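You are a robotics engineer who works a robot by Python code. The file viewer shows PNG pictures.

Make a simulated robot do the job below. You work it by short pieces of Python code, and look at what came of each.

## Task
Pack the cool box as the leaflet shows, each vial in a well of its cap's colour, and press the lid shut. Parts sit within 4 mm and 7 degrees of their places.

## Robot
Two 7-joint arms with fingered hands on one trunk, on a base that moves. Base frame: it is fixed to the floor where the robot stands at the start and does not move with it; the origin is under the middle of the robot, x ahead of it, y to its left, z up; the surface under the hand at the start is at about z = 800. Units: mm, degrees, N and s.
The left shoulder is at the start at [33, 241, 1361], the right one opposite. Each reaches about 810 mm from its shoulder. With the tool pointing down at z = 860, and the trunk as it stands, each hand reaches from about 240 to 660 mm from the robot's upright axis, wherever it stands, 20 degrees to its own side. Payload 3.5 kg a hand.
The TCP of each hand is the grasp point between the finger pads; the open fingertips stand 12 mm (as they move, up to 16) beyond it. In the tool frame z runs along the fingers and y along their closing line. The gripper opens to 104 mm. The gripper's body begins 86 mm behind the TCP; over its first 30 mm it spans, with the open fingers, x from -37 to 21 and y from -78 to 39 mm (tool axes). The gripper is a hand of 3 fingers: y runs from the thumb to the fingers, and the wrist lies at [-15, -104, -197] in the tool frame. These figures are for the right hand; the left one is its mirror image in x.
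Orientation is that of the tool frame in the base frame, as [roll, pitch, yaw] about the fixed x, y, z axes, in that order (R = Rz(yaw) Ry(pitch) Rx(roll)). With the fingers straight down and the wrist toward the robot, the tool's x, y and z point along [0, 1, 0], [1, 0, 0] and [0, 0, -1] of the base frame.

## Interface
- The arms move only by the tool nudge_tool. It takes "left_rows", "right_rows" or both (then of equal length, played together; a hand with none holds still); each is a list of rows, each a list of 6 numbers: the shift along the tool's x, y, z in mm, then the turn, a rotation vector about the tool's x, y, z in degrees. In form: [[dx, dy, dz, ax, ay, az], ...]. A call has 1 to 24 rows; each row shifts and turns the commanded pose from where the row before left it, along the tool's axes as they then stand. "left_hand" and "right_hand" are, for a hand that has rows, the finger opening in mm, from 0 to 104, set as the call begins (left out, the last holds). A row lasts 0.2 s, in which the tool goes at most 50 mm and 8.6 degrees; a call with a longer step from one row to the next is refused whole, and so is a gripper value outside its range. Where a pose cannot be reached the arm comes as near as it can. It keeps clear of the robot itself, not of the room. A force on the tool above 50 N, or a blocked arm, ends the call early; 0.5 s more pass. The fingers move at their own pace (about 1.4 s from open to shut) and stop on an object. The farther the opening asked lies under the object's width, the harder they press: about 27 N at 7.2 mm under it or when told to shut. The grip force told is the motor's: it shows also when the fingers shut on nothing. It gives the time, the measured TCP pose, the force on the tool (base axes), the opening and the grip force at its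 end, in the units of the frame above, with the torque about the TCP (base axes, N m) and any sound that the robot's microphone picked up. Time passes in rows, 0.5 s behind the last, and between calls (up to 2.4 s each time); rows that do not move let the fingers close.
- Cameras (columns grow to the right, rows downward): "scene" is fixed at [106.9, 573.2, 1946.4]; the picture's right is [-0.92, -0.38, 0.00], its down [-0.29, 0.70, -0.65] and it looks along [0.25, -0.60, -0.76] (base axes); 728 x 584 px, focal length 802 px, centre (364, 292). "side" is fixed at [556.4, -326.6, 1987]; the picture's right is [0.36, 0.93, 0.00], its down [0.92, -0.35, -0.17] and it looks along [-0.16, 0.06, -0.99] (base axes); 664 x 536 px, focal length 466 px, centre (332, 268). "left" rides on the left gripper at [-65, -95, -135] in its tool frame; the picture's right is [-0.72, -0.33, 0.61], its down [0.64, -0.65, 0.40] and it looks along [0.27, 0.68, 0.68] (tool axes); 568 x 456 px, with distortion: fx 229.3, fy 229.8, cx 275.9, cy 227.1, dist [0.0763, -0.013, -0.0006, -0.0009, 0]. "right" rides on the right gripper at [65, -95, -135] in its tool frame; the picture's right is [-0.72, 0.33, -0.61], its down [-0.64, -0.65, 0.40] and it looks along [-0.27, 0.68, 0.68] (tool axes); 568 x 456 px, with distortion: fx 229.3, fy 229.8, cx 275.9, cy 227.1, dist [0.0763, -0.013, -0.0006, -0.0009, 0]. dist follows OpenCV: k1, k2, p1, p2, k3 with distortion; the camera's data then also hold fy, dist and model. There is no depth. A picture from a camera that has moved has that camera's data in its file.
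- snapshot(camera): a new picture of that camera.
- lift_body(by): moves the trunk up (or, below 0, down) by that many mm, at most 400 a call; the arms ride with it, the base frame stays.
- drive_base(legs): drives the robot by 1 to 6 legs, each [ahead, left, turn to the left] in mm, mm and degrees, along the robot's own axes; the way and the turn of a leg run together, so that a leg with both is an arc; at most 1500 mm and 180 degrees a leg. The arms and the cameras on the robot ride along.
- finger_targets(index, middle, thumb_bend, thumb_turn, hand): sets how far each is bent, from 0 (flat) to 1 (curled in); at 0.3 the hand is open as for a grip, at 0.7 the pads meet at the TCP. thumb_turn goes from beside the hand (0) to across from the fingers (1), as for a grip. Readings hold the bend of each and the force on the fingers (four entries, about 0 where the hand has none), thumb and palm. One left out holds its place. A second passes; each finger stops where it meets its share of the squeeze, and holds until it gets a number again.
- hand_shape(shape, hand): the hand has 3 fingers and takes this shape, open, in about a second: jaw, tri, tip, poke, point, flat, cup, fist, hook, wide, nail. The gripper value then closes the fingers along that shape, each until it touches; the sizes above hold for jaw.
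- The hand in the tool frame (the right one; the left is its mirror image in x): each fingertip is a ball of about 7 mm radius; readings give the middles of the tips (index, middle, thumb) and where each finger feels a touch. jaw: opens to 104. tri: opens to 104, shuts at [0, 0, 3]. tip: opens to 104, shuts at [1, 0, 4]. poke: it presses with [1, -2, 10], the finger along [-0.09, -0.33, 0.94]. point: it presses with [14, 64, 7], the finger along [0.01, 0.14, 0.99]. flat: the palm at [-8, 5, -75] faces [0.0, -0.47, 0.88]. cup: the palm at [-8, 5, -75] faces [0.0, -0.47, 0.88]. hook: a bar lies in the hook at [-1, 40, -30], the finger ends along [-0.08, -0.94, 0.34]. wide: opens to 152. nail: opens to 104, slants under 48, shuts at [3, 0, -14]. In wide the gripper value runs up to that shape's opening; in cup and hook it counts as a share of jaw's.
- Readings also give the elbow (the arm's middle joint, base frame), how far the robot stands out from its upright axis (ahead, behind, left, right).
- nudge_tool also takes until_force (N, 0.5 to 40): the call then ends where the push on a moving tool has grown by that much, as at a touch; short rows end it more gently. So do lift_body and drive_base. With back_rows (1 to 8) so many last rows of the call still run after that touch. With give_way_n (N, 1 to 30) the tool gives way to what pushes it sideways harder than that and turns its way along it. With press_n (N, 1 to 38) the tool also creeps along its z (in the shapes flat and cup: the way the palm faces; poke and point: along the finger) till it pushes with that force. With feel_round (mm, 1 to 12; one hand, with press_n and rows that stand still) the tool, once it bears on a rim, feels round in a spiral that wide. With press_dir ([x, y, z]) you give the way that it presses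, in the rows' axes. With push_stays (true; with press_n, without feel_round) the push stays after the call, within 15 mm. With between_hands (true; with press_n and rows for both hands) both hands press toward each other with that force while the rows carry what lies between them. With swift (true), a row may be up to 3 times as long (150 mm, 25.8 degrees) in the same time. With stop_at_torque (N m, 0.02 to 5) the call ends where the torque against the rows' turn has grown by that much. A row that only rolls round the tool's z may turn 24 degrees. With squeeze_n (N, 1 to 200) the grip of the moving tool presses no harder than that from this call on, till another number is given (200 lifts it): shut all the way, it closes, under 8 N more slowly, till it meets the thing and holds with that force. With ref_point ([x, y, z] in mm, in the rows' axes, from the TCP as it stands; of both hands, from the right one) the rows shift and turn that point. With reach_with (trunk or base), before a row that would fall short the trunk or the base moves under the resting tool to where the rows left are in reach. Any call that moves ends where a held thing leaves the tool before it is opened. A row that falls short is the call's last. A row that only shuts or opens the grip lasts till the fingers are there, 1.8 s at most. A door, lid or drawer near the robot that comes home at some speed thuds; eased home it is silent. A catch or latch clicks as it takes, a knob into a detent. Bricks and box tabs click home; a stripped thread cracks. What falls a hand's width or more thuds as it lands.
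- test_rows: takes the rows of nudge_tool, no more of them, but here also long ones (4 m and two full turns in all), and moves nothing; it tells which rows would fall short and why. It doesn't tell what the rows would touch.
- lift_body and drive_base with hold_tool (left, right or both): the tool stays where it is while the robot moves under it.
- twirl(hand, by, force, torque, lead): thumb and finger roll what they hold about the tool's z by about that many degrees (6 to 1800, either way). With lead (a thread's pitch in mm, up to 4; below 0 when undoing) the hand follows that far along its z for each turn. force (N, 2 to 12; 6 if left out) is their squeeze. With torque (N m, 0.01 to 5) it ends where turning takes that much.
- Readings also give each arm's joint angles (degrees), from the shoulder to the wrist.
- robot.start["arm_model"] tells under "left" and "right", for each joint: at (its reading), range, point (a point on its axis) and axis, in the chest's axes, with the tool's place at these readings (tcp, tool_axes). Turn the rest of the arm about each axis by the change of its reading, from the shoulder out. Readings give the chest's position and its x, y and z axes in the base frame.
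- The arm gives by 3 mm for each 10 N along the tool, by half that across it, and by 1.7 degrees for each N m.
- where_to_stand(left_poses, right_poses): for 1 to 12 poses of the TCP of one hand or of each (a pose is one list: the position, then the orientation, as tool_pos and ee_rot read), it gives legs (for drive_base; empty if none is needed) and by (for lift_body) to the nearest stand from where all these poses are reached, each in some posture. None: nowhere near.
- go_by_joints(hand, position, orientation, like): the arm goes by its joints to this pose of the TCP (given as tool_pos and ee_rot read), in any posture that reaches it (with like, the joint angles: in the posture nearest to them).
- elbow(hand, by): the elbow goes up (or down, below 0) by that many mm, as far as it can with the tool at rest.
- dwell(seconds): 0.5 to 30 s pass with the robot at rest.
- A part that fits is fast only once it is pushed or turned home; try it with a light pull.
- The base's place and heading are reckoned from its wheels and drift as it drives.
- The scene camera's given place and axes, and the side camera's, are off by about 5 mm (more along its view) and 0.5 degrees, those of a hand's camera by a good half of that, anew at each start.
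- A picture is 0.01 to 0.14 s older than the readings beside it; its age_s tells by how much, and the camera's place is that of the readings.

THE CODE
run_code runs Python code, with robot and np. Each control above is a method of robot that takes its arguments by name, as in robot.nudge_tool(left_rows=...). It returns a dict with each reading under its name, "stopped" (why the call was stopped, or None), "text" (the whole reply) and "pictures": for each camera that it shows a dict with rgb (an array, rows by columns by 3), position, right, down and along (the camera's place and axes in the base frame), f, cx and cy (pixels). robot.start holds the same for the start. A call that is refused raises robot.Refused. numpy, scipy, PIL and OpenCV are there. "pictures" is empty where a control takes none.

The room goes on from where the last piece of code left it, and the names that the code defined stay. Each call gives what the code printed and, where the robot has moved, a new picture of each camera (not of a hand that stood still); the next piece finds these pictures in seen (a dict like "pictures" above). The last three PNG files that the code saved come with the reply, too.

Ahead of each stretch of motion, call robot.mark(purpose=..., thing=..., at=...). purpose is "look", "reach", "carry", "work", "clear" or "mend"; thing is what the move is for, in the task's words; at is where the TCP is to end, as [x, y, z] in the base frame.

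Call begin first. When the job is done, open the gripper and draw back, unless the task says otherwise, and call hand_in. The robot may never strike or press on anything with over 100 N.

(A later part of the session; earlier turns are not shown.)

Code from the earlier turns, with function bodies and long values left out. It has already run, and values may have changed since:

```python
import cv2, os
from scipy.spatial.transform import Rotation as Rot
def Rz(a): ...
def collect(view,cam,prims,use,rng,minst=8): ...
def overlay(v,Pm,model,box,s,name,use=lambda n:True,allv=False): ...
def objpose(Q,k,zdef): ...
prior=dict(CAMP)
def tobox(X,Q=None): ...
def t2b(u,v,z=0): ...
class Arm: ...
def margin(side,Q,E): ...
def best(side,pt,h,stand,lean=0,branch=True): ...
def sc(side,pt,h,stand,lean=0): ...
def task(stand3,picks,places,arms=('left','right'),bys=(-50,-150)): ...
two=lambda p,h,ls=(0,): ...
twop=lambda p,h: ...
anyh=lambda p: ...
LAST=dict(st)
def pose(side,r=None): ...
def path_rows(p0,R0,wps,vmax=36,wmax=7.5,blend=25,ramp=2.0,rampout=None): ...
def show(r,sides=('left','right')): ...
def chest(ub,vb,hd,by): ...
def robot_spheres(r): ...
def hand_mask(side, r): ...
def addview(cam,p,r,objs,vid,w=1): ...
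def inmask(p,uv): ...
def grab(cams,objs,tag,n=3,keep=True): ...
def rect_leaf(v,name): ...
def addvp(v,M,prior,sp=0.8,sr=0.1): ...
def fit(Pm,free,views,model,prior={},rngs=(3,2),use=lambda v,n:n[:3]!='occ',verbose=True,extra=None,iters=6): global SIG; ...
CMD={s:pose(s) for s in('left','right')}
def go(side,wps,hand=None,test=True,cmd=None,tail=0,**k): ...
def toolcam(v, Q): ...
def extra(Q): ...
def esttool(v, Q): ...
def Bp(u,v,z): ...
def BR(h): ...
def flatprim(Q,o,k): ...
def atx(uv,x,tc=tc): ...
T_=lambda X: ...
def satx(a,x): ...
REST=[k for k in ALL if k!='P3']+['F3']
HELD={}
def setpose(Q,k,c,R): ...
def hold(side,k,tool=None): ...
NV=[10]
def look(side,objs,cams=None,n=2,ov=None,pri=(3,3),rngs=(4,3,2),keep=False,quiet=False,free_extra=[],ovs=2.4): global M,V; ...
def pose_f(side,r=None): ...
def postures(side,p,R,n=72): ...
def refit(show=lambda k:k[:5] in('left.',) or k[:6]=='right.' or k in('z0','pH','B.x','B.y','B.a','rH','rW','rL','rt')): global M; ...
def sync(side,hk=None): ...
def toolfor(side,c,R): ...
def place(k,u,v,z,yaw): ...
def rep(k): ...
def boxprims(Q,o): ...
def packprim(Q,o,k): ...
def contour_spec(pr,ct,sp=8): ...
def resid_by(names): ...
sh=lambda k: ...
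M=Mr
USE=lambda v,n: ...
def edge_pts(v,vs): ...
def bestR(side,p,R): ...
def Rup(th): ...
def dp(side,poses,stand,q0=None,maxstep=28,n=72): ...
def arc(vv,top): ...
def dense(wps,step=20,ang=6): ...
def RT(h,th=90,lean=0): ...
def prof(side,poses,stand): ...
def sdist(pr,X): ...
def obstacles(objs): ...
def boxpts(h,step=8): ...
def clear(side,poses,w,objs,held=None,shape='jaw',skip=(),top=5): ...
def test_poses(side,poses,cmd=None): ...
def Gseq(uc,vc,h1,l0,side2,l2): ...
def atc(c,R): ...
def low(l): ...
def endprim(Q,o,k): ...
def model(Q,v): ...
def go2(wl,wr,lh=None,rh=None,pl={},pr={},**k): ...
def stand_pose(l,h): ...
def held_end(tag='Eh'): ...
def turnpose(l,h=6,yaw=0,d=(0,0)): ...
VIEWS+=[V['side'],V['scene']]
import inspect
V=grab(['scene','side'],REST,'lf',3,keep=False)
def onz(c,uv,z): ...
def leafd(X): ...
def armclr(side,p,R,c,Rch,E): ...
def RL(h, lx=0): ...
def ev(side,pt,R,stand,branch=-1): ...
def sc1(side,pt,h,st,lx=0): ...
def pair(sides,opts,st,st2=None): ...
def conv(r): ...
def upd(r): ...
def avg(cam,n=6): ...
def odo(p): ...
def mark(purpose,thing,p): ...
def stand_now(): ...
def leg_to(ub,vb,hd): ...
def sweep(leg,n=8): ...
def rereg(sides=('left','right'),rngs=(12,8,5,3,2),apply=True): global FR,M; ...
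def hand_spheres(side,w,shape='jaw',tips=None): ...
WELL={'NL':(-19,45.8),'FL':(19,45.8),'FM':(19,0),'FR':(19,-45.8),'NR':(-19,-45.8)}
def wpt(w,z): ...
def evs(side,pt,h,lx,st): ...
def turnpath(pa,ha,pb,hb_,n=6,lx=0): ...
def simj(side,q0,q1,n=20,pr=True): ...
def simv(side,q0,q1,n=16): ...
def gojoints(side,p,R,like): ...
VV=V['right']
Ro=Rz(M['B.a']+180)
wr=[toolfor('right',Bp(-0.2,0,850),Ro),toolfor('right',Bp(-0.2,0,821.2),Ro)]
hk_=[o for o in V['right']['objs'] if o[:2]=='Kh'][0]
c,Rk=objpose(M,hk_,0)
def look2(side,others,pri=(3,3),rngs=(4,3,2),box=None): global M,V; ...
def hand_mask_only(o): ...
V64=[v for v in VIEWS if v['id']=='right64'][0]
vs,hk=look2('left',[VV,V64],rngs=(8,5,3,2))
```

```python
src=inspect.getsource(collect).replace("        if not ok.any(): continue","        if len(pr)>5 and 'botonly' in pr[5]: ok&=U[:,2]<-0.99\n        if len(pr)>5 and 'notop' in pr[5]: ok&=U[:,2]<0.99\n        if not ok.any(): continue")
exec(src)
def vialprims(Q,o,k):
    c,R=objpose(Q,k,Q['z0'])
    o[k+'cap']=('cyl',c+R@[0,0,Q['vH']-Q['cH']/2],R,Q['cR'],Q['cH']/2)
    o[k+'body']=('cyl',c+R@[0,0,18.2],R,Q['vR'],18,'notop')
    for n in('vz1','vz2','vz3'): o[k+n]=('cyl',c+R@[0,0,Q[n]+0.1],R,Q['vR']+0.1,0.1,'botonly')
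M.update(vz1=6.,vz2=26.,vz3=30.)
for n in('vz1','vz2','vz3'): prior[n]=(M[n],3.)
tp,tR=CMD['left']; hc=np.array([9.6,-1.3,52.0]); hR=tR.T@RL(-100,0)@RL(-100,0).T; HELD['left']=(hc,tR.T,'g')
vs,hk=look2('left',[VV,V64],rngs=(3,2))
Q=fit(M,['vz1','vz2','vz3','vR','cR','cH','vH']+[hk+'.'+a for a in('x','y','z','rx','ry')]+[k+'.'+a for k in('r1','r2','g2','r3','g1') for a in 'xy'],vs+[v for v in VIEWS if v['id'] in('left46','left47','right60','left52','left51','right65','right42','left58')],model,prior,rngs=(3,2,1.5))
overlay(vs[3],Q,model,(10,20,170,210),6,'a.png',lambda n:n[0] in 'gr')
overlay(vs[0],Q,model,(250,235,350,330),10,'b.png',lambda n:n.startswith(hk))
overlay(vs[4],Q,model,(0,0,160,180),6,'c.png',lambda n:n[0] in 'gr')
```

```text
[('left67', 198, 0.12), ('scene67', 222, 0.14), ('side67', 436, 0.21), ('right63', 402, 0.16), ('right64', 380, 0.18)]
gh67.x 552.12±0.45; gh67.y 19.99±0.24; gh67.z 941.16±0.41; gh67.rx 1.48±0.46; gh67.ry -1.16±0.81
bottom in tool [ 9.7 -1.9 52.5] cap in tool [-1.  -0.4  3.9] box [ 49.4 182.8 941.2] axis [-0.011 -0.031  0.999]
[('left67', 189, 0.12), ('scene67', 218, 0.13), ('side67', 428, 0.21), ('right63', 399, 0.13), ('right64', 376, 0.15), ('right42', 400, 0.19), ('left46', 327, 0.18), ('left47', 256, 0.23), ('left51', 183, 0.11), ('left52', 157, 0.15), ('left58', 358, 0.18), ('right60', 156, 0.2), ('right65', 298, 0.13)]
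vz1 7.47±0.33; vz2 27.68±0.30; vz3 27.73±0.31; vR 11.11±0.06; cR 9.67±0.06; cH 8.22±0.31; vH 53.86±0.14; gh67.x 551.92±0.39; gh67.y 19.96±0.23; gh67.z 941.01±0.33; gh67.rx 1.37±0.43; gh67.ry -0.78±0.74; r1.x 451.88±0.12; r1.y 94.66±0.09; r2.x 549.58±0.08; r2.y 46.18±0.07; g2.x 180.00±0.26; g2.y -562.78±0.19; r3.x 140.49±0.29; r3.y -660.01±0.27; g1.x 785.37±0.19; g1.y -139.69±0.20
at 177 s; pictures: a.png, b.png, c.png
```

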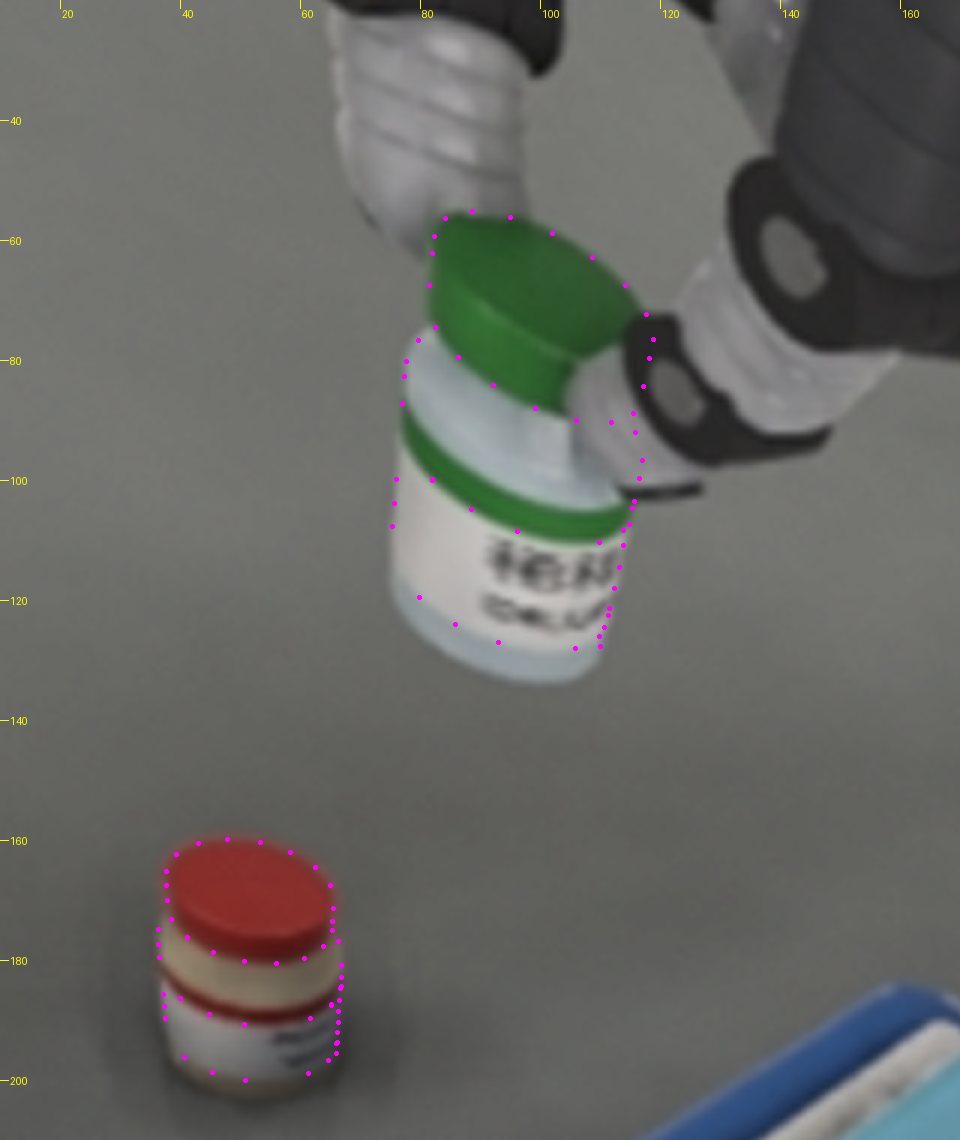

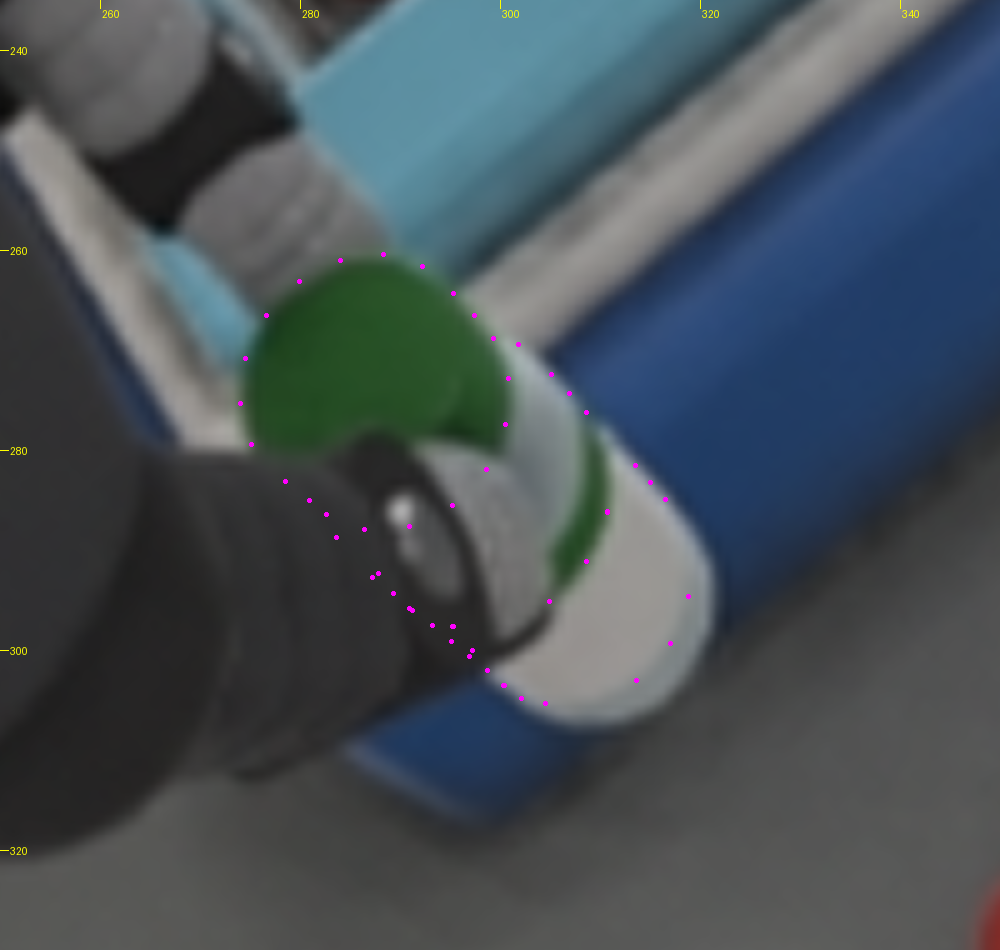

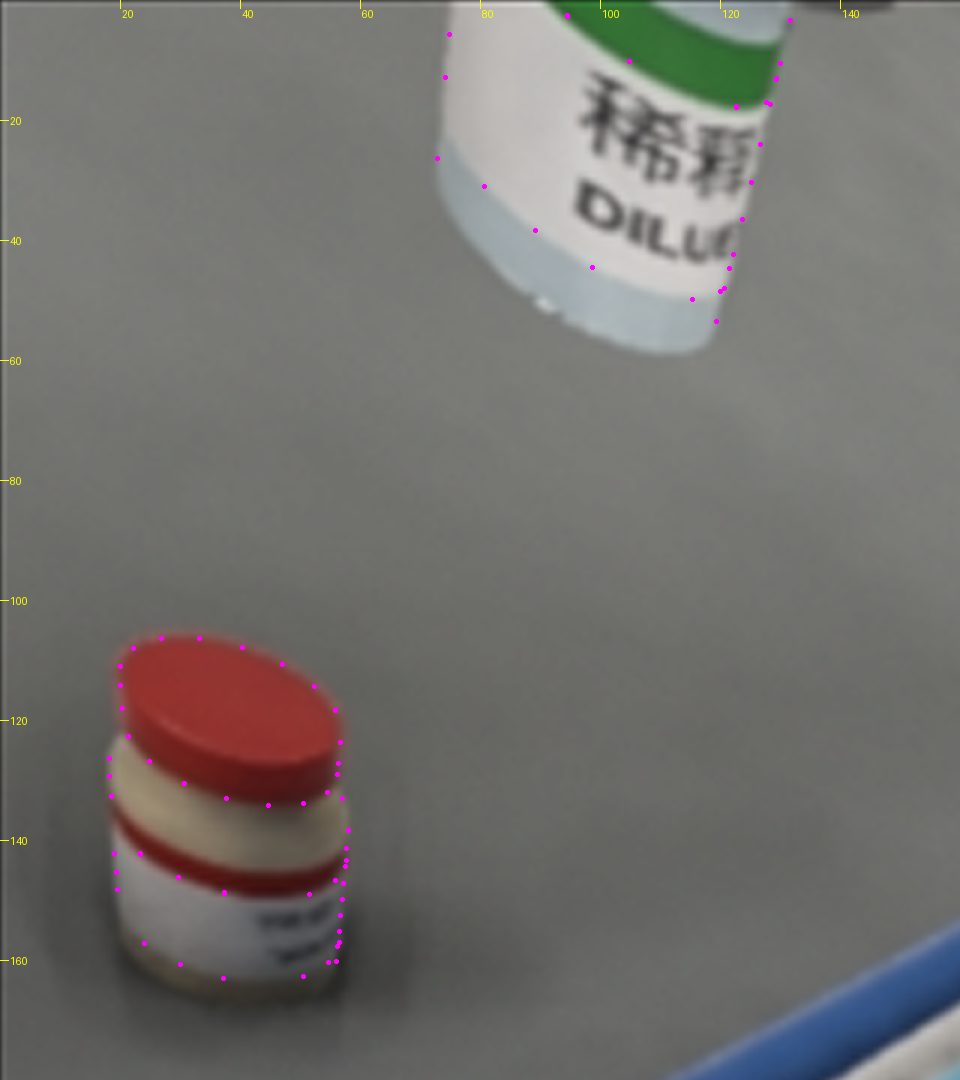

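```python
M=Q; M['vz3']=32.3; prior['vz3']=(32.3,0.3)
R3=REST+['KB']; ob=obstacles(R3); ob={k:v for k,v in ob.items() if k in('PN','PF','PL','PR','KBbar','KBpost1','KBpost-1')}
def mincl(side,p,R,w):
    C,rad,nm=hand_spheres(side,w,'tip'); X=p+C@R.T; d=np.array([sdist(pr,X)-rad for pr in ob.values()]); i,j=np.unravel_index(d.argmin(),d.shape); return round(d.min(),1),list(ob)[i],nm[j]
def wellp(w,z): 
    c,R=objpose(M,'KB',0); return (c+R@[-WELL[w][0],-WELL[w][1],0])*[1,1,0]+[0,0,z]
for side,w,hs,lxs in(('left','NL',(-120,-127,-135),(0,8,12,16)),('left','FL',(-45,-53,-60),(0,-8,-12,-16)),('left','FM',(-90,),(-5,0,5)),('right','FR',(45,53,60),(0,8,12,16)),('right','NR',(120,127,135),(0,-8,-12,-16))):
    for h in hs:
        print(side,w,h,[(lx,)+mincl(side,wellp(w,827.5+49.8)-RL(h,lx)@[-.5,-.5,3.8],RL(h,lx),22) for lx in lxs])
st=(42.6,-54.5,7.6,-150)
print('g2',[(h,evs('right',(354,-472,853),h,-12,st)) for h in(30,60,90,110,127)])
print('r3',[(h,evs('right',(348,-577,853),h,12,st)) for h in(0,30,53,70,90)])
print('r1',[(h,evs('left',(395,238,853),h,0,st),evs('left',(395,238,853),h,-12,st)) for h in(-30,-53,-70,-90)])
print('r2',[(h,evs('left',(503,224,853),h,0,st),evs('left',(503,224,853),h,-12,st)) for h in(-30,-53,-70,-90)])
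```

```text
left NL -120 [(0, np.float64(-1.6), 'PL', 'thumb'), (8, np.float64(0.1), 'PL', 'thumb'), (12, np.float64(0.9), 'PL', 'thumb'), (16, np.float64(-0.4), 'KBbar', 'middle')]
left NL -127 [(0, np.float64(-1.0), 'PN', 'index'), (8, np.float64(2.1), 'PN', 'index'), (12, np.float64(3.6), 'PL', 'thumb'), (16, np.float64(1.2), 'KBbar', 'middle')]
left NL -135 [(0, np.float64(-3.7), 'PN', 'index'), (8, np.float64(-1.0), 'PN', 'index'), (12, np.float64(0.3), 'PN', 'index'), (16, np.float64(1.5), 'PN', 'index')]
left FL -45 [(0, np.float64(0.1), 'PF', 'index'), (-8, np.float64(2.6), 'PF', 'index'), (-12, np.float64(3.7), 'PF', 'index'), (-16, np.float64(4.4), 'PF', 'index')]
left FL -53 [(0, np.float64(-0.1), 'PL', 'thumb'), (-8, np.float64(2.1), 'PL', 'thumb'), (-12, np.float64(3.2), 'PL', 'thumb'), (-16, np.float64(4.2), 'PL', 'thumb')]
left FL -60 [(0, np.float64(-2.0), 'PL', 'thumb'), (-8, np.float64(-0.2), 'PL', 'thumb'), (-12, np.float64(0.6), 'PL', 'thumb'), (-16, np.float64(1.5), 'PL', 'thumb')]
left FM -90 [(-5, np.float64(3.7), 'KBbar', 'index'), (0, np.float64(5.9), 'KBbar', 'index'), (5, np.float64(8.1), 'KBbar', 'index')]
right FR 45 [(0, np.float64(1.0), 'PF', 'index'), (8, np.float64(3.5), 'PF', 'index'), (12, np.float64(4.6), 'PF', 'index'), (16, np.float64(5.3), 'PF', 'index')]
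right FR 53 [(0, np.float64(0.8), 'PR', 'thumb'), (8, np.float64(3.1), 'PR', 'thumb'), (12, np.float64(4.2), 'PR', 'thumb'), (16, np.float64(5.3), 'PR', 'thumb')]
right FR 60 [(0, np.float64(-1.1), 'PR', 'thumb'), (8, np.float64(0.7), 'PR', 'thumb'), (12, np.float64(1.5), 'PR', 'thumb'), (16, np.float64(2.3), 'PR', 'thumb')]
right NR 120 [(0, np.float64(-1.4), 'PR', 'thumb'), (-8, np.float64(0.4), 'PR', 'thumb'), (-12, np.float64(1.2), 'PR', 'thumb'), (-16, np.float64(0.3), 'KBbar', 'middle')]
right NR 127 [(0, np.float64(-2.2), 'PN', 'index'), (-8, np.float64(1.0), 'PN', 'index'), (-12, np.float64(2.5), 'PN', 'index'), (-16, np.float64(2.0), 'KBbar', 'middle')]
right NR 135 [(0, np.float64(-4.8), 'PN', 'index'), (-8, np.float64(-2.1), 'PN', 'index'), (-12, np.float64(-0.8), 'PN', 'index'), (-16, np.float64(0.5), 'PN', 'index')]
g2 [(30, 30), (60, 30), (90, 31), (110, 33), (127, 30)]
r3 [(0, 21), (30, 33), (53, 32), (70, 29), (90, 24)]
r1 [(-30, 16, 10), (-53, 25, 16), (-70, 32, 23), (-90, 40, 31)]
r2 [(-30, 37, 31), (-53, 47, 37), (-70, 56, 45), (-90, 50, 55)]
at 177 s; pictures: none, as the robot has not moved
```

```python
p0,R0=CMD['right']; del HELD['right']; REST.append('KB')
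mark('clear','vial rack',p0+[0,0,50])
r=go('right',[(p0,R0)],hand=24,squeeze_n=200,tail=1,test=False)
cg2=np.array([M['g2.x'],M['g2.y'],M['z0']]); Rg2=RL(110,-12); ph=cg2+[0,0,115]
wr=[(p0+[0,0,45],R0),(Bp(-15,-140,975),RL(40,-4)),(ph+t2b(15,60,30),RL(100,-12)),(ph,Rg2)]
clear('right',dense([CMD['right']]+wr,8),24,REST); clear('right',[wr[-1]],104,REST,shape='tip')
mark('reach','green vial',cg2+[0,0,53])
r=go('right',wr,vmax=38,wmax=8.2)
r=upd(robot.hand_shape(shape='tip',hand='right')); show(r,['right'])
look('right',REST,cams=['side','scene'],keep=True,ov=True,free_extra=['g2.x','g2.y','r3.x','r3.y','KB.x','KB.y','KB.a']); VIEWS.append(V['side']); VIEWS.append(V['scene']); sync('right'); rep('KB')
overlay(V['side'],M,model,(325,230,455,330),10,'b.png',lambda n:n[:2]=='KB')
```

```text
right pos [446.9, -135.64, 903.9] rot [176.5, 1.1, 72.89] F [0.2, 0.6, 0.7] T [-0.01, 0.02, -0.01] w 22.4 gf 0.1
   tips [[5.6, 18.9, 3.7], [-11.5, 19.0, 4.2], [-0.4, -20.1, 3.0]] ff [0.1, 0.0, 0.0, 0.1, 0.0, 0.0] q [91.4, 6.7, -107.1, 111.7, 41.4, -93.9, 115.6]
  | right joints allow a turn about the tool's z of: [80.0, -80.0]
   err [-0.5  0.6 -0.8] [ 0.04 -0.08 -0.2 ] rows 2 t 178.8
clear: KBbar/thumb 6.2@0, PF/middle 10.0@0, KBbar/index 10.8@0, KBbar/middle 11.6@0, PF/index 14.6@0 of 73
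clear: r3cap/thumb 63.8@0, g2cap/thumb 66.6@0, g2cap/index 68.3@0, r3body/thumb 77.4@0, g2body/thumb 79.8@0 of 1
right pos [178.86, -562.07, 912.5] rot [179.4, -12.1, -179.21] F [-0.2, 0.4, 1.2] T [0.01, 0.03, 0.0] w 22.4 gf 0.0
   tips [[5.6, 18.9, 3.7], [-11.5, 19.0, 4.2], [-0.4, -20.1, 3.0]] ff [0.0, 0.0, 0.1, 0.1, 0.0, 0.1] q [102.8, 95.1, -115.1, 99.8, 121.9, -88.4, -99.6]
  | right joints allow a turn about the tool's z of: [120.0, -110.0]
   err [-1.1  0.7 -2.4] [ 0.59  0.11 -0.14] rows 18 t 182.7
right pos [178.96, -561.87, 912.6] rot [179.5, -12.2, -179.21] F [0.5, -0.5, -1.3] T [0.0, 0.02, 0.02] w 93.3 gf 0.0
   tips [[-0.1, 58.2, 2.2], [-8.9, -3.6, -42.3], [0.4, -58.0, 2.1]] ff [0.1, 0.0, 0.0, 0.0, 0.1, 0.1] q [102.8, 95.0, -115.0, 99.9, 121.8, -88.4, -99.3]
[('right68', 155, 0.22), ('side68', 563, 0.22), ('scene68', 381, 0.16)]
g2.x 179.84±0.64; g2.y -563.15±0.73; r3.x 140.44±0.72; r3.y -660.40±0.76; KB.x 445.09±0.15; KB.y -135.98±0.22; KB.a 160.58±0.28
tool [ 178.6 -561.7  912.5] box [-113.8 -488.9  912.5] vs cmd [-1.4  1.1 -2.4] [0.49 0.07 0.03] vs reading [-0.4  0.2 -0.1]
KB box [-8.000e-01  5.000e-01  8.221e+02] yaw 179.63 tilt 0.00 0.00
at 184 s; pictures: scene, right, side, a.png, b.png
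```

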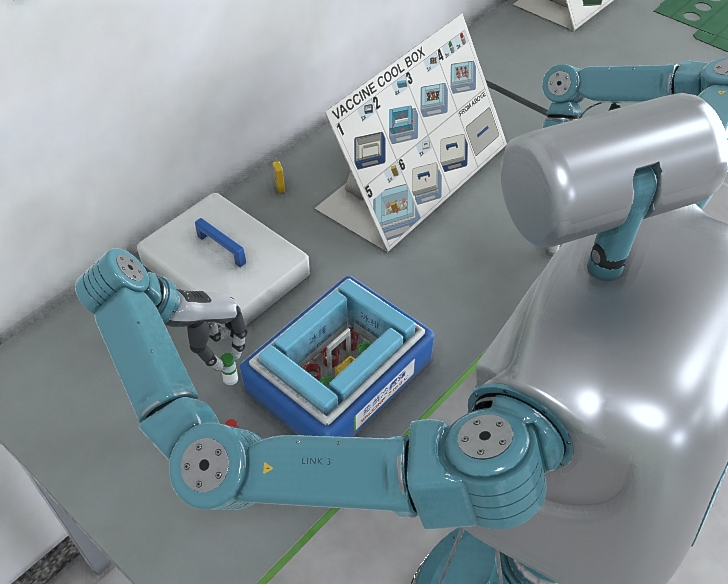

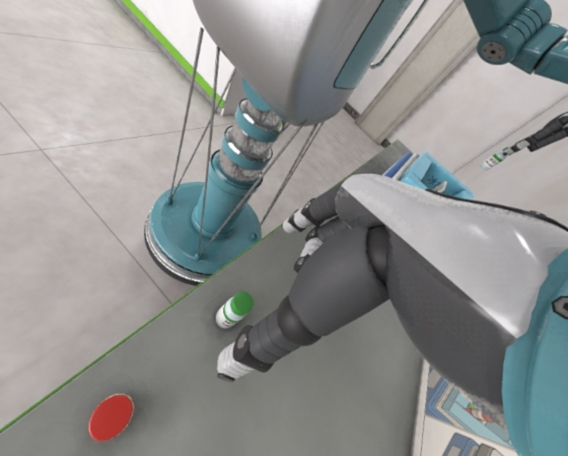

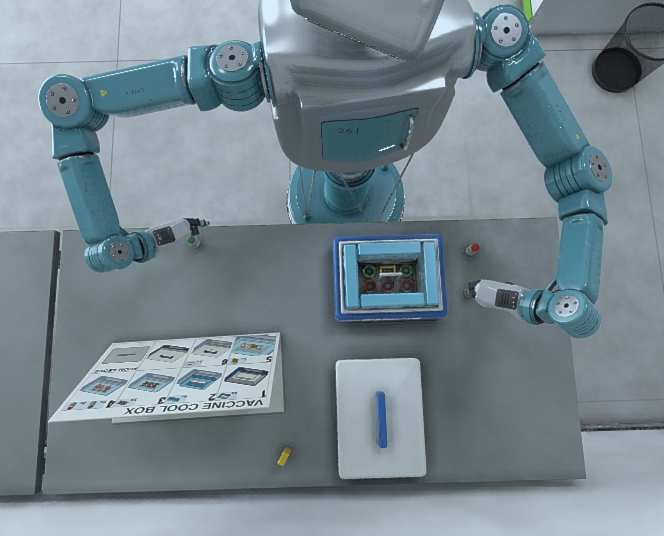

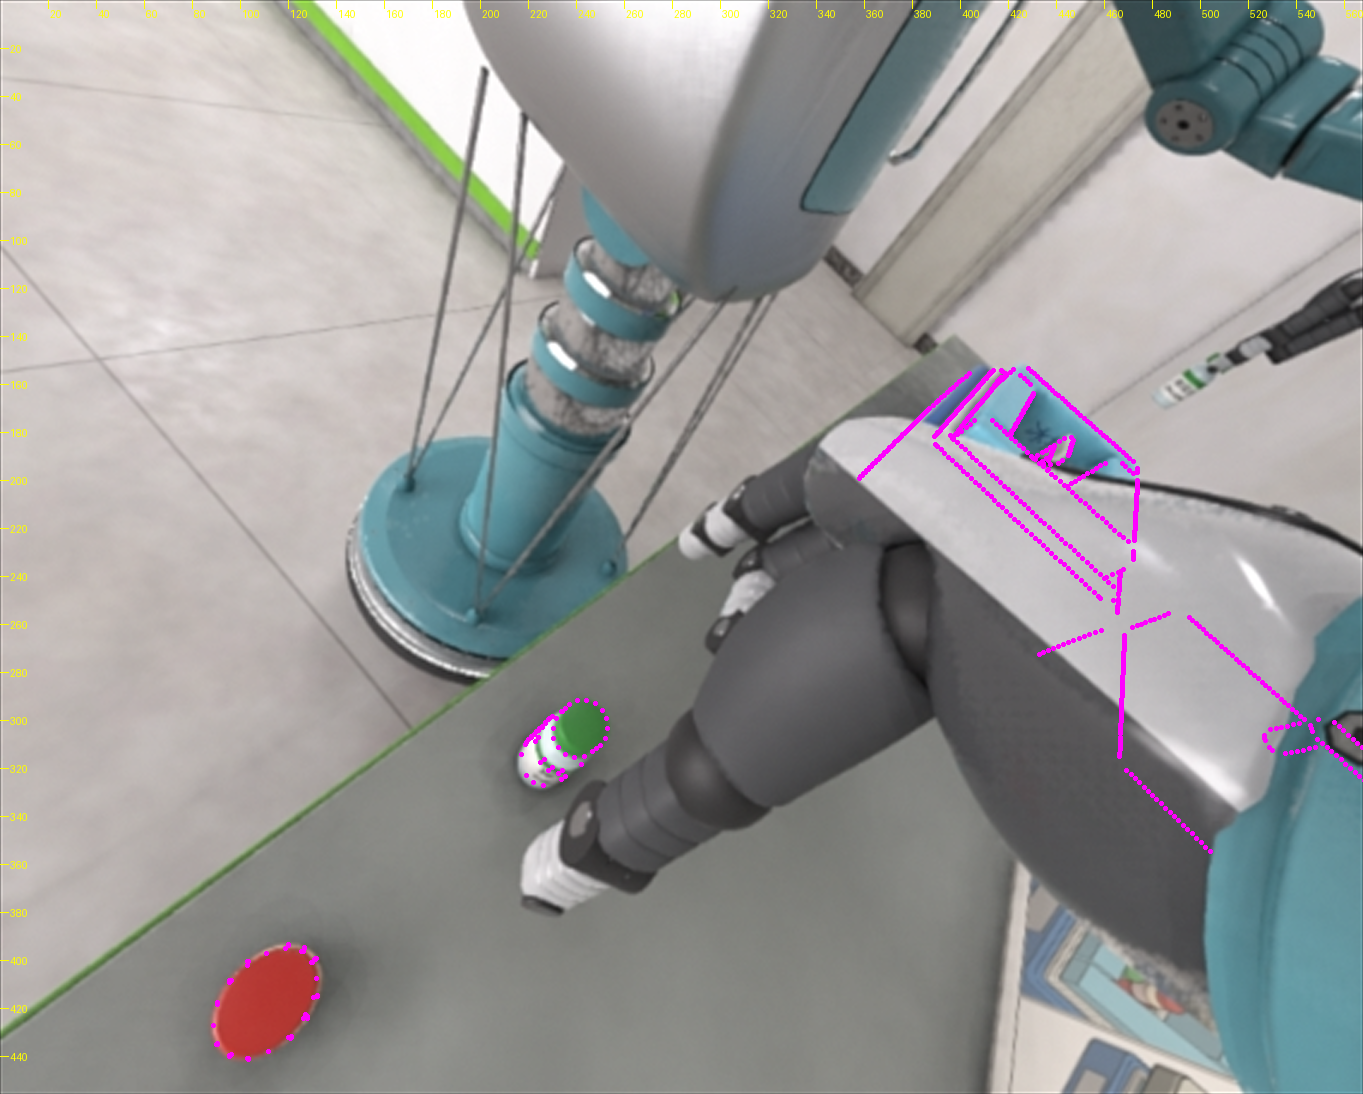

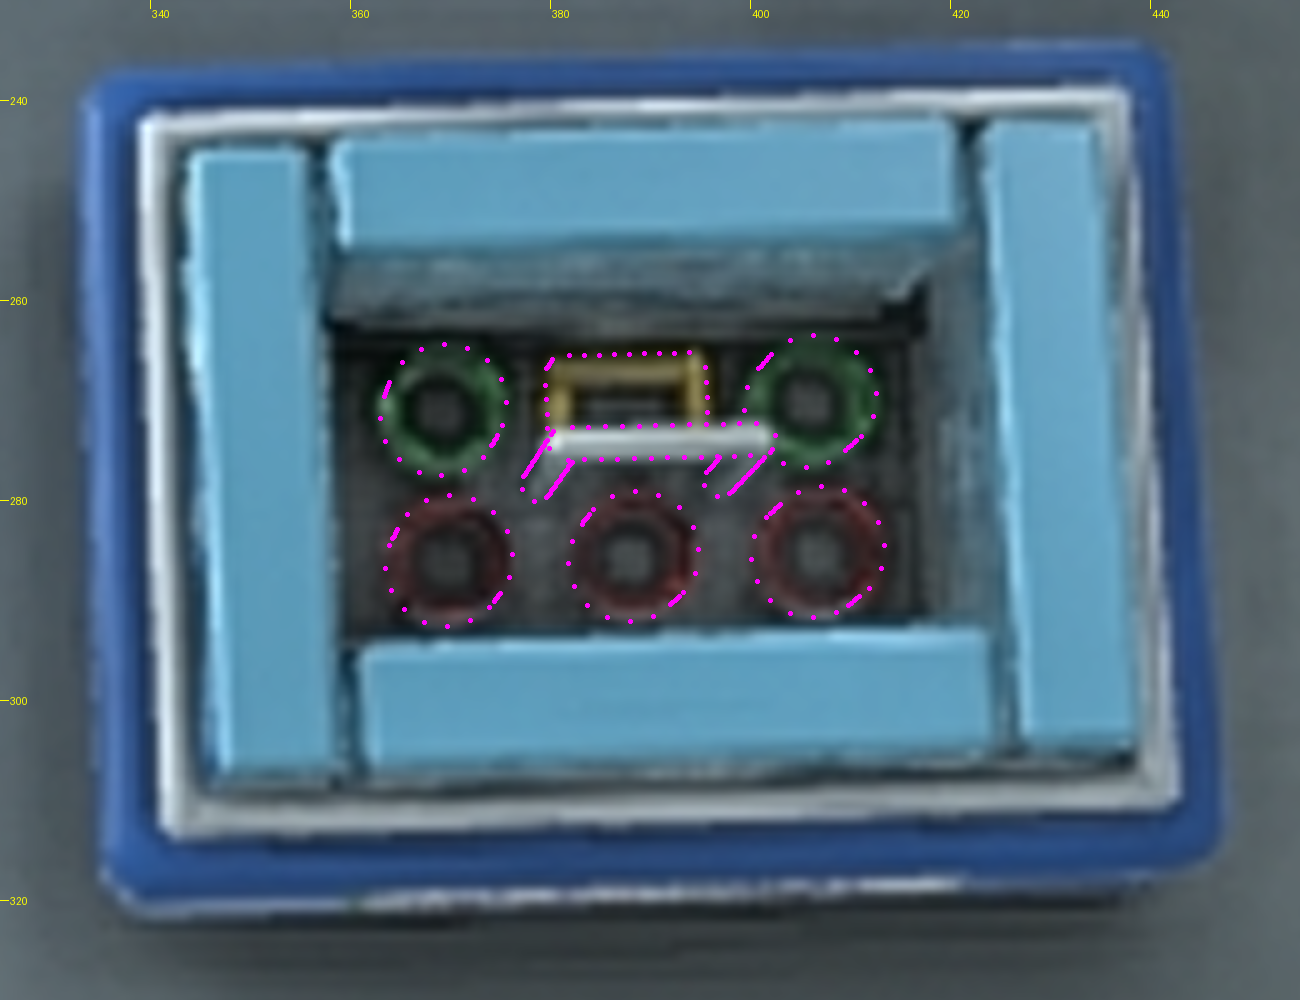

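```python
def vtool(side,h,lx,bottom):
    hc,hR,_=HELD[side]; R=RL(h,lx); ax=R@hR[:,2]; R=Rot.align_vectors([[0,0,1.]],[ax])[0].as_matrix()@R
    return (np.array(bottom)-R@hc,R)
def lookv(side,box=None,s=7,keep=True,rngs=(3,2,1.5),tilt=2.,free_extra=[]):
    global M,V
    NV[0]+=1; tag=str(NV[0]); pr=dict(prior); Q=dict(M); tp,tR=CMD[side]; hc,hR,kind=HELD[side]; hk=kind+'h'+tag; setpose(Q,hk,tp+tR@hc,tR@hR); fr=list(free_extra)
    for a in('x','y','z','rx','ry'): fr.append(hk+'.'+a); pr[hk+'.'+a]=(Q[hk+'.'+a],4 if len(a)==1 else tilt)
    V=grab([side,'scene','side'],REST+[hk],tag,4,keep=False); v=V[side]; addvp(v,Q,pr,0.8,0.12); fr+=[v['id']+'.'+a for a in 'xyzabc']
    cap0=hc+hR@[0,0,49.8]
    def ex(Q):
        tp,tR=esttool(v,Q); c,R=objpose(Q,hk,0); return (tR.T@(c+R@[0,0,49.8]-tp)-cap0)/0.4
    M=fit(Q,fr,list(V.values()),model,pr,rngs=rngs,verbose=lambda k:k.startswith(hk) or k in free_extra,extra=ex); addvp(v,M,prior,0.8,0.12)
    tp,tR=esttool(v,M); c,R=objpose(M,hk,0); print('tool vs cmd',(tp-CMD[side][0]).round(1)); CMD[side]=(tp,tR); HELD[side]=(tR.T@(c-tp),tR.T@R,kind)
    for a in('x','y','z','rx','ry'): prior[hk+'.'+a]=(M[hk+'.'+a],0.7)
    prior[hk+'.a']=(M[hk+'.a'],0.1)
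    if keep: VIEWS.append(v)
    w=min(WELL,key=lambda w:np.linalg.norm((wellp(w,0)-c)[:2]))
    print('bottom in tool',HELD[side][0].round(1),'cap',(HELD[side][0]+HELD[side][1]@[0,0,49.8]).round(1),'| vs well',w,((c-wellp(w,0))@Rz(M['B.a'])).round(1),'axis',(R[:,2]@Rz(M['B.a'])).round(3))
    overlay(v,M,model,box or ((220,210,400,370) if side=='left' else (160,210,340,370)),s,'a.png',lambda n:n[:3]!='occ')
p0,R0=CMD['left']; hv=vtool('left',-127,12,wellp('NL',857))
wl=[(hv[0]*[1,1,0]+[0,0,985]+t2b(0,30,0),RL(-120,12)),(hv[0]+[0,0,45],hv[1]),hv]
hc,hR,_=HELD['left']; vp=lambda side:HELD[side][0]+np.array([[11.1*np.cos(a),11.1*np.sin(a),z] for a in np.linspace(0,6.28,16) for z in(0,12,25,38)])@HELD[side][1].T
clear('left',dense([CMD['left']]+wl,6),15,REST,vp('left'),shape='tip')
mark('carry','green vial',hv[0]-[0,0,29])
r=go('left',wl,vmax=24,wmax=6,blend=18,ramp=2,rampout=3)
lookv('left')
```

```text
clear: KBw4/held 8.7@38, PN/index 12.3@38, PL/held 13.9@26, PL/thumb 13.9@38, KBbar/held 14.8@30 of 39
left pos [443.18, -87.02, 910.4] rot [177.9, 12.5, -56.31] F [0.5, 0.4, -0.4] T [0.0, 0.0, 0.03] w 13.8 gf 8.4
   tips [[-0.5, 13.9, 3.9], [8.7, -1.5, -59.5], [0.3, -16.2, 2.4]] ff [7.1, 0.0, 0.0, 0.1, 7.0, 0.0] q [71.3, 16.7, -68.4, 73.2, 103.0, -99.5, -74.3]
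  | left joints allow a turn about the tool's z of: [100.0, -230.0]
   err [ 0.   1.1 -0. ] [-0.1   0.41  0.33] rows 12 t 186.6
[('left69', 149, 0.25), ('scene69', 236, 0.1), ('side69', 409, 0.19)]
gh69.x 443.10±0.64; gh69.y -85.91±0.77; gh69.z 856.99±0.39; gh69.rx 1.02±1.04; gh69.ry -0.15±0.74
tool vs cmd [ 0.2 -0.2  0. ]
bottom in tool [ 9.3 -3.2 52.6] cap [-1.  -0.5  3.9] | vs well NL [5.00e-01 8.00e-01 8.57e+02] axis [-0.005 -0.017  1.   ]
at 187 s; pictures: scene, right, left, side, a.png
```

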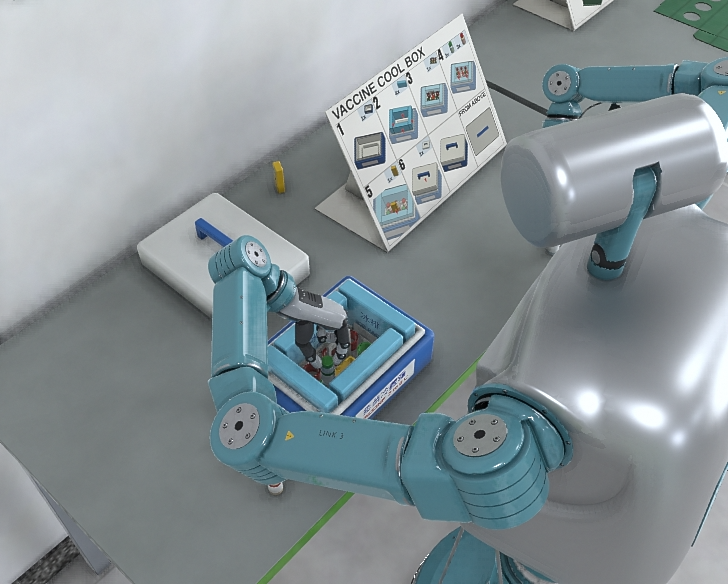

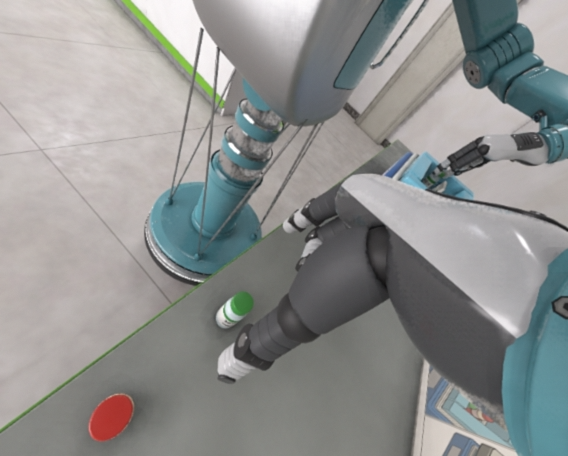

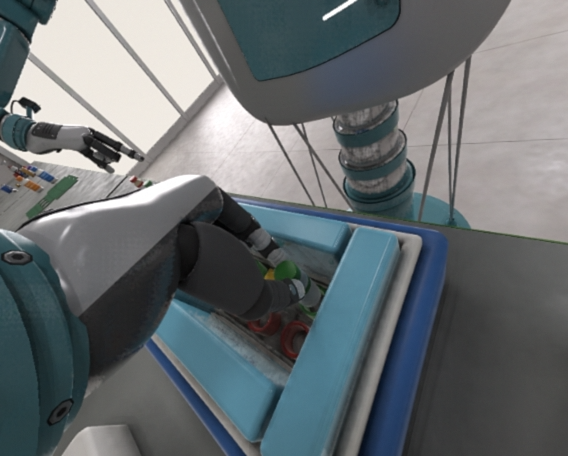

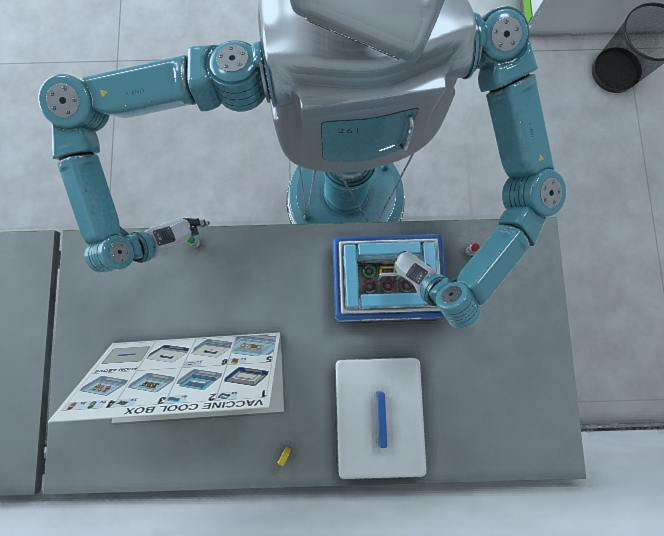

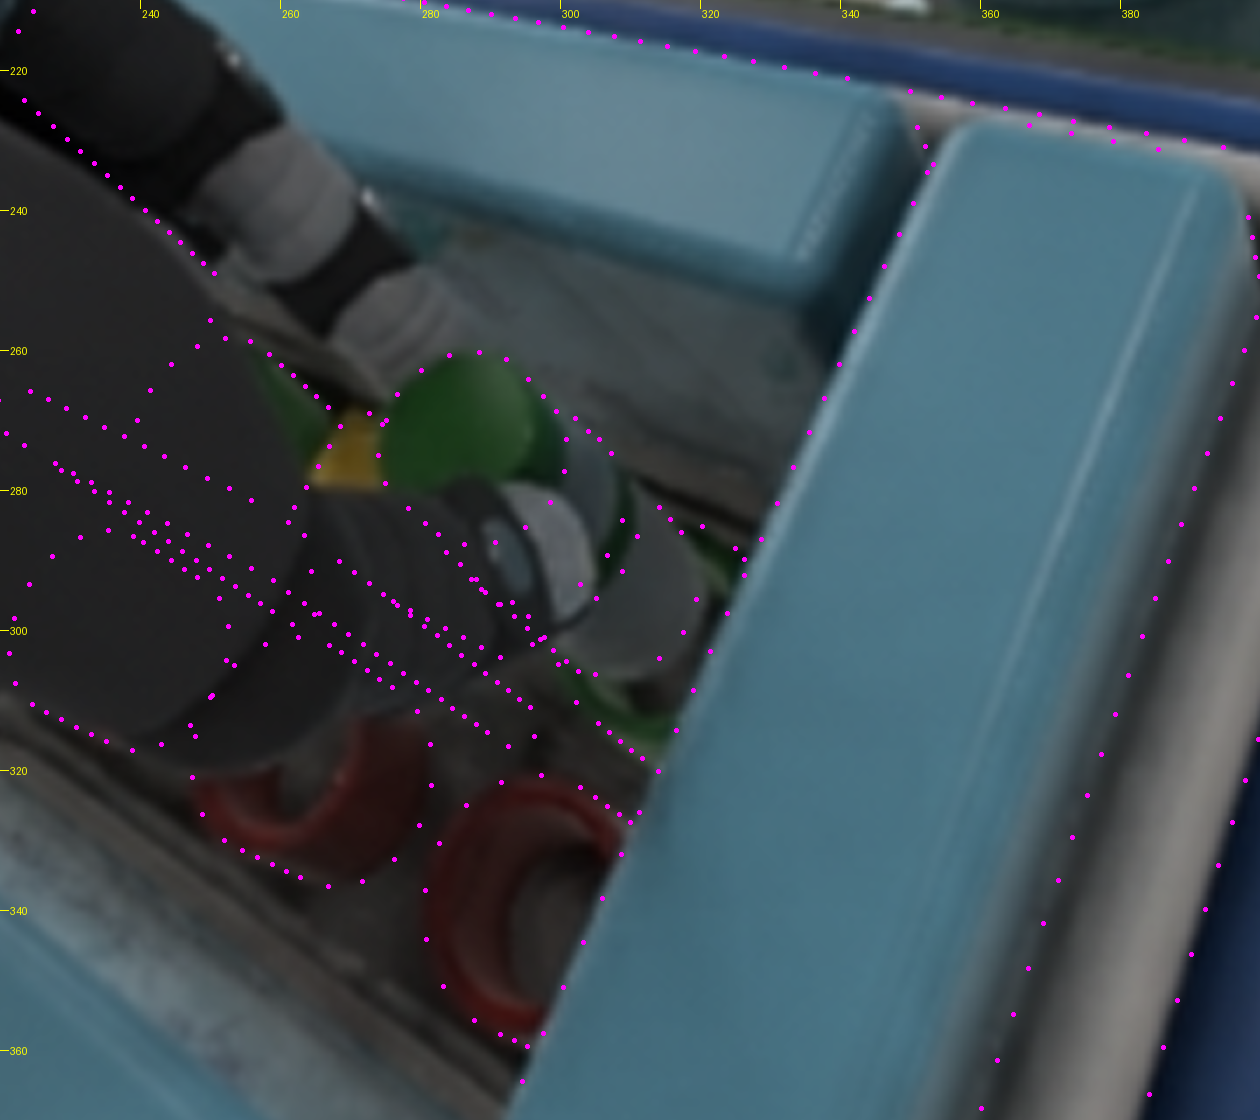

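```python
def refitv(side):
    refit(show=lambda k:k[:3]=='KB.' or k[:2]=='B.'); v=V[side]; hk=[o for o in v['objs'] if o[1:2]=='h'][0]
    tp,tR=esttool(v,M); c,R=objpose(M,hk,0); CMD[side]=(tp,tR); HELD[side]=(tR.T@(c-tp),tR.T@R,HELD[side][2])
    w=min(WELL,key=lambda w:np.linalg.norm((wellp(w,0)-c)[:2])); print('vs well',w,((c-wellp(w,0))@Rz(M['B.a'])).round(1),'axis',(R[:,2]@Rz(M['B.a'])).round(3))
_fit=fit
def fit(*a,**k):
    vb=k.get('verbose',True)
    if len(a[2])>8 and vb:
        k['verbose']=False; Q=_fit(*a,**k); print('; '.join('%s %.2f±%.2f'%(n,Q[n],s) for n,s in SIG.items() if vb is True or vb(n))); return Q
    return _fit(*a,**k)
refitv('left')
wl=[vtool('left',-127,12,wellp('NL',853)),vtool('left',-127,12,wellp('NL',827.3))]
r=go('left',wl,vmax=3.5,wmax=1,blend=1,ramp=1,until_force=2); print(r['left_touch'])
lookv('left',keep=False)
```

```text
B.x 445.87±0.16; B.y -136.80±0.17; B.a -19.05±0.04; KB.x 445.32±0.22; KB.y -136.28±0.26; KB.z 822.08±0.25; KB.a 160.51±0.21; KB.rx -0.01±0.10; KB.ry 0.03±0.09
vs well NL [2.00e-01 9.00e-01 8.57e+02] axis [-0.003 -0.019  1.   ]
left pos [442.98, -87.42, 881.1] rot [177.4, 11.9, -57.01] F [0.2, -0.6, 0.3] T [0.02, 0.0, -0.01] w 13.9 gf 7.9
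   tips [[-0.5, 13.9, 3.9], [8.7, -1.5, -59.5], [0.3, -16.2, 2.4]] ff [7.2, 0.0, 0.0, 0.0, 7.1, 0.0] q [68.8, 15.9, -69.2, 69.9, 101.0, -98.0, -78.7]
  | left joints allow a turn about the tool's z of: [100.0, -230.0]
   err [-0.6  0.9  0.2] [ 0.31 -0.42 -0.27] rows 10 t 189.0
[[-0.1, 9.1, 4.3], None, [-0.2, -9.9, 3.0]]
[('left70', 120, 0.28), ('scene70', 240, 0.1), ('side70', 399, 0.18)]
gh70.x 443.26±1.29; gh70.y -86.36±1.31; gh70.z 827.74±0.40; gh70.rx 0.27±1.67; gh70.ry -0.14±1.38
tool vs cmd [0.3 0.2 0.4]
bottom in tool [ 9.3 -2.9 52.7] cap [-1.  -0.3  4. ] | vs well NL [4.000e-01 6.000e-01 8.277e+02] axis [-0.003 -0.004  1.   ]
at 189 s; pictures: scene, left, side, a.png
```

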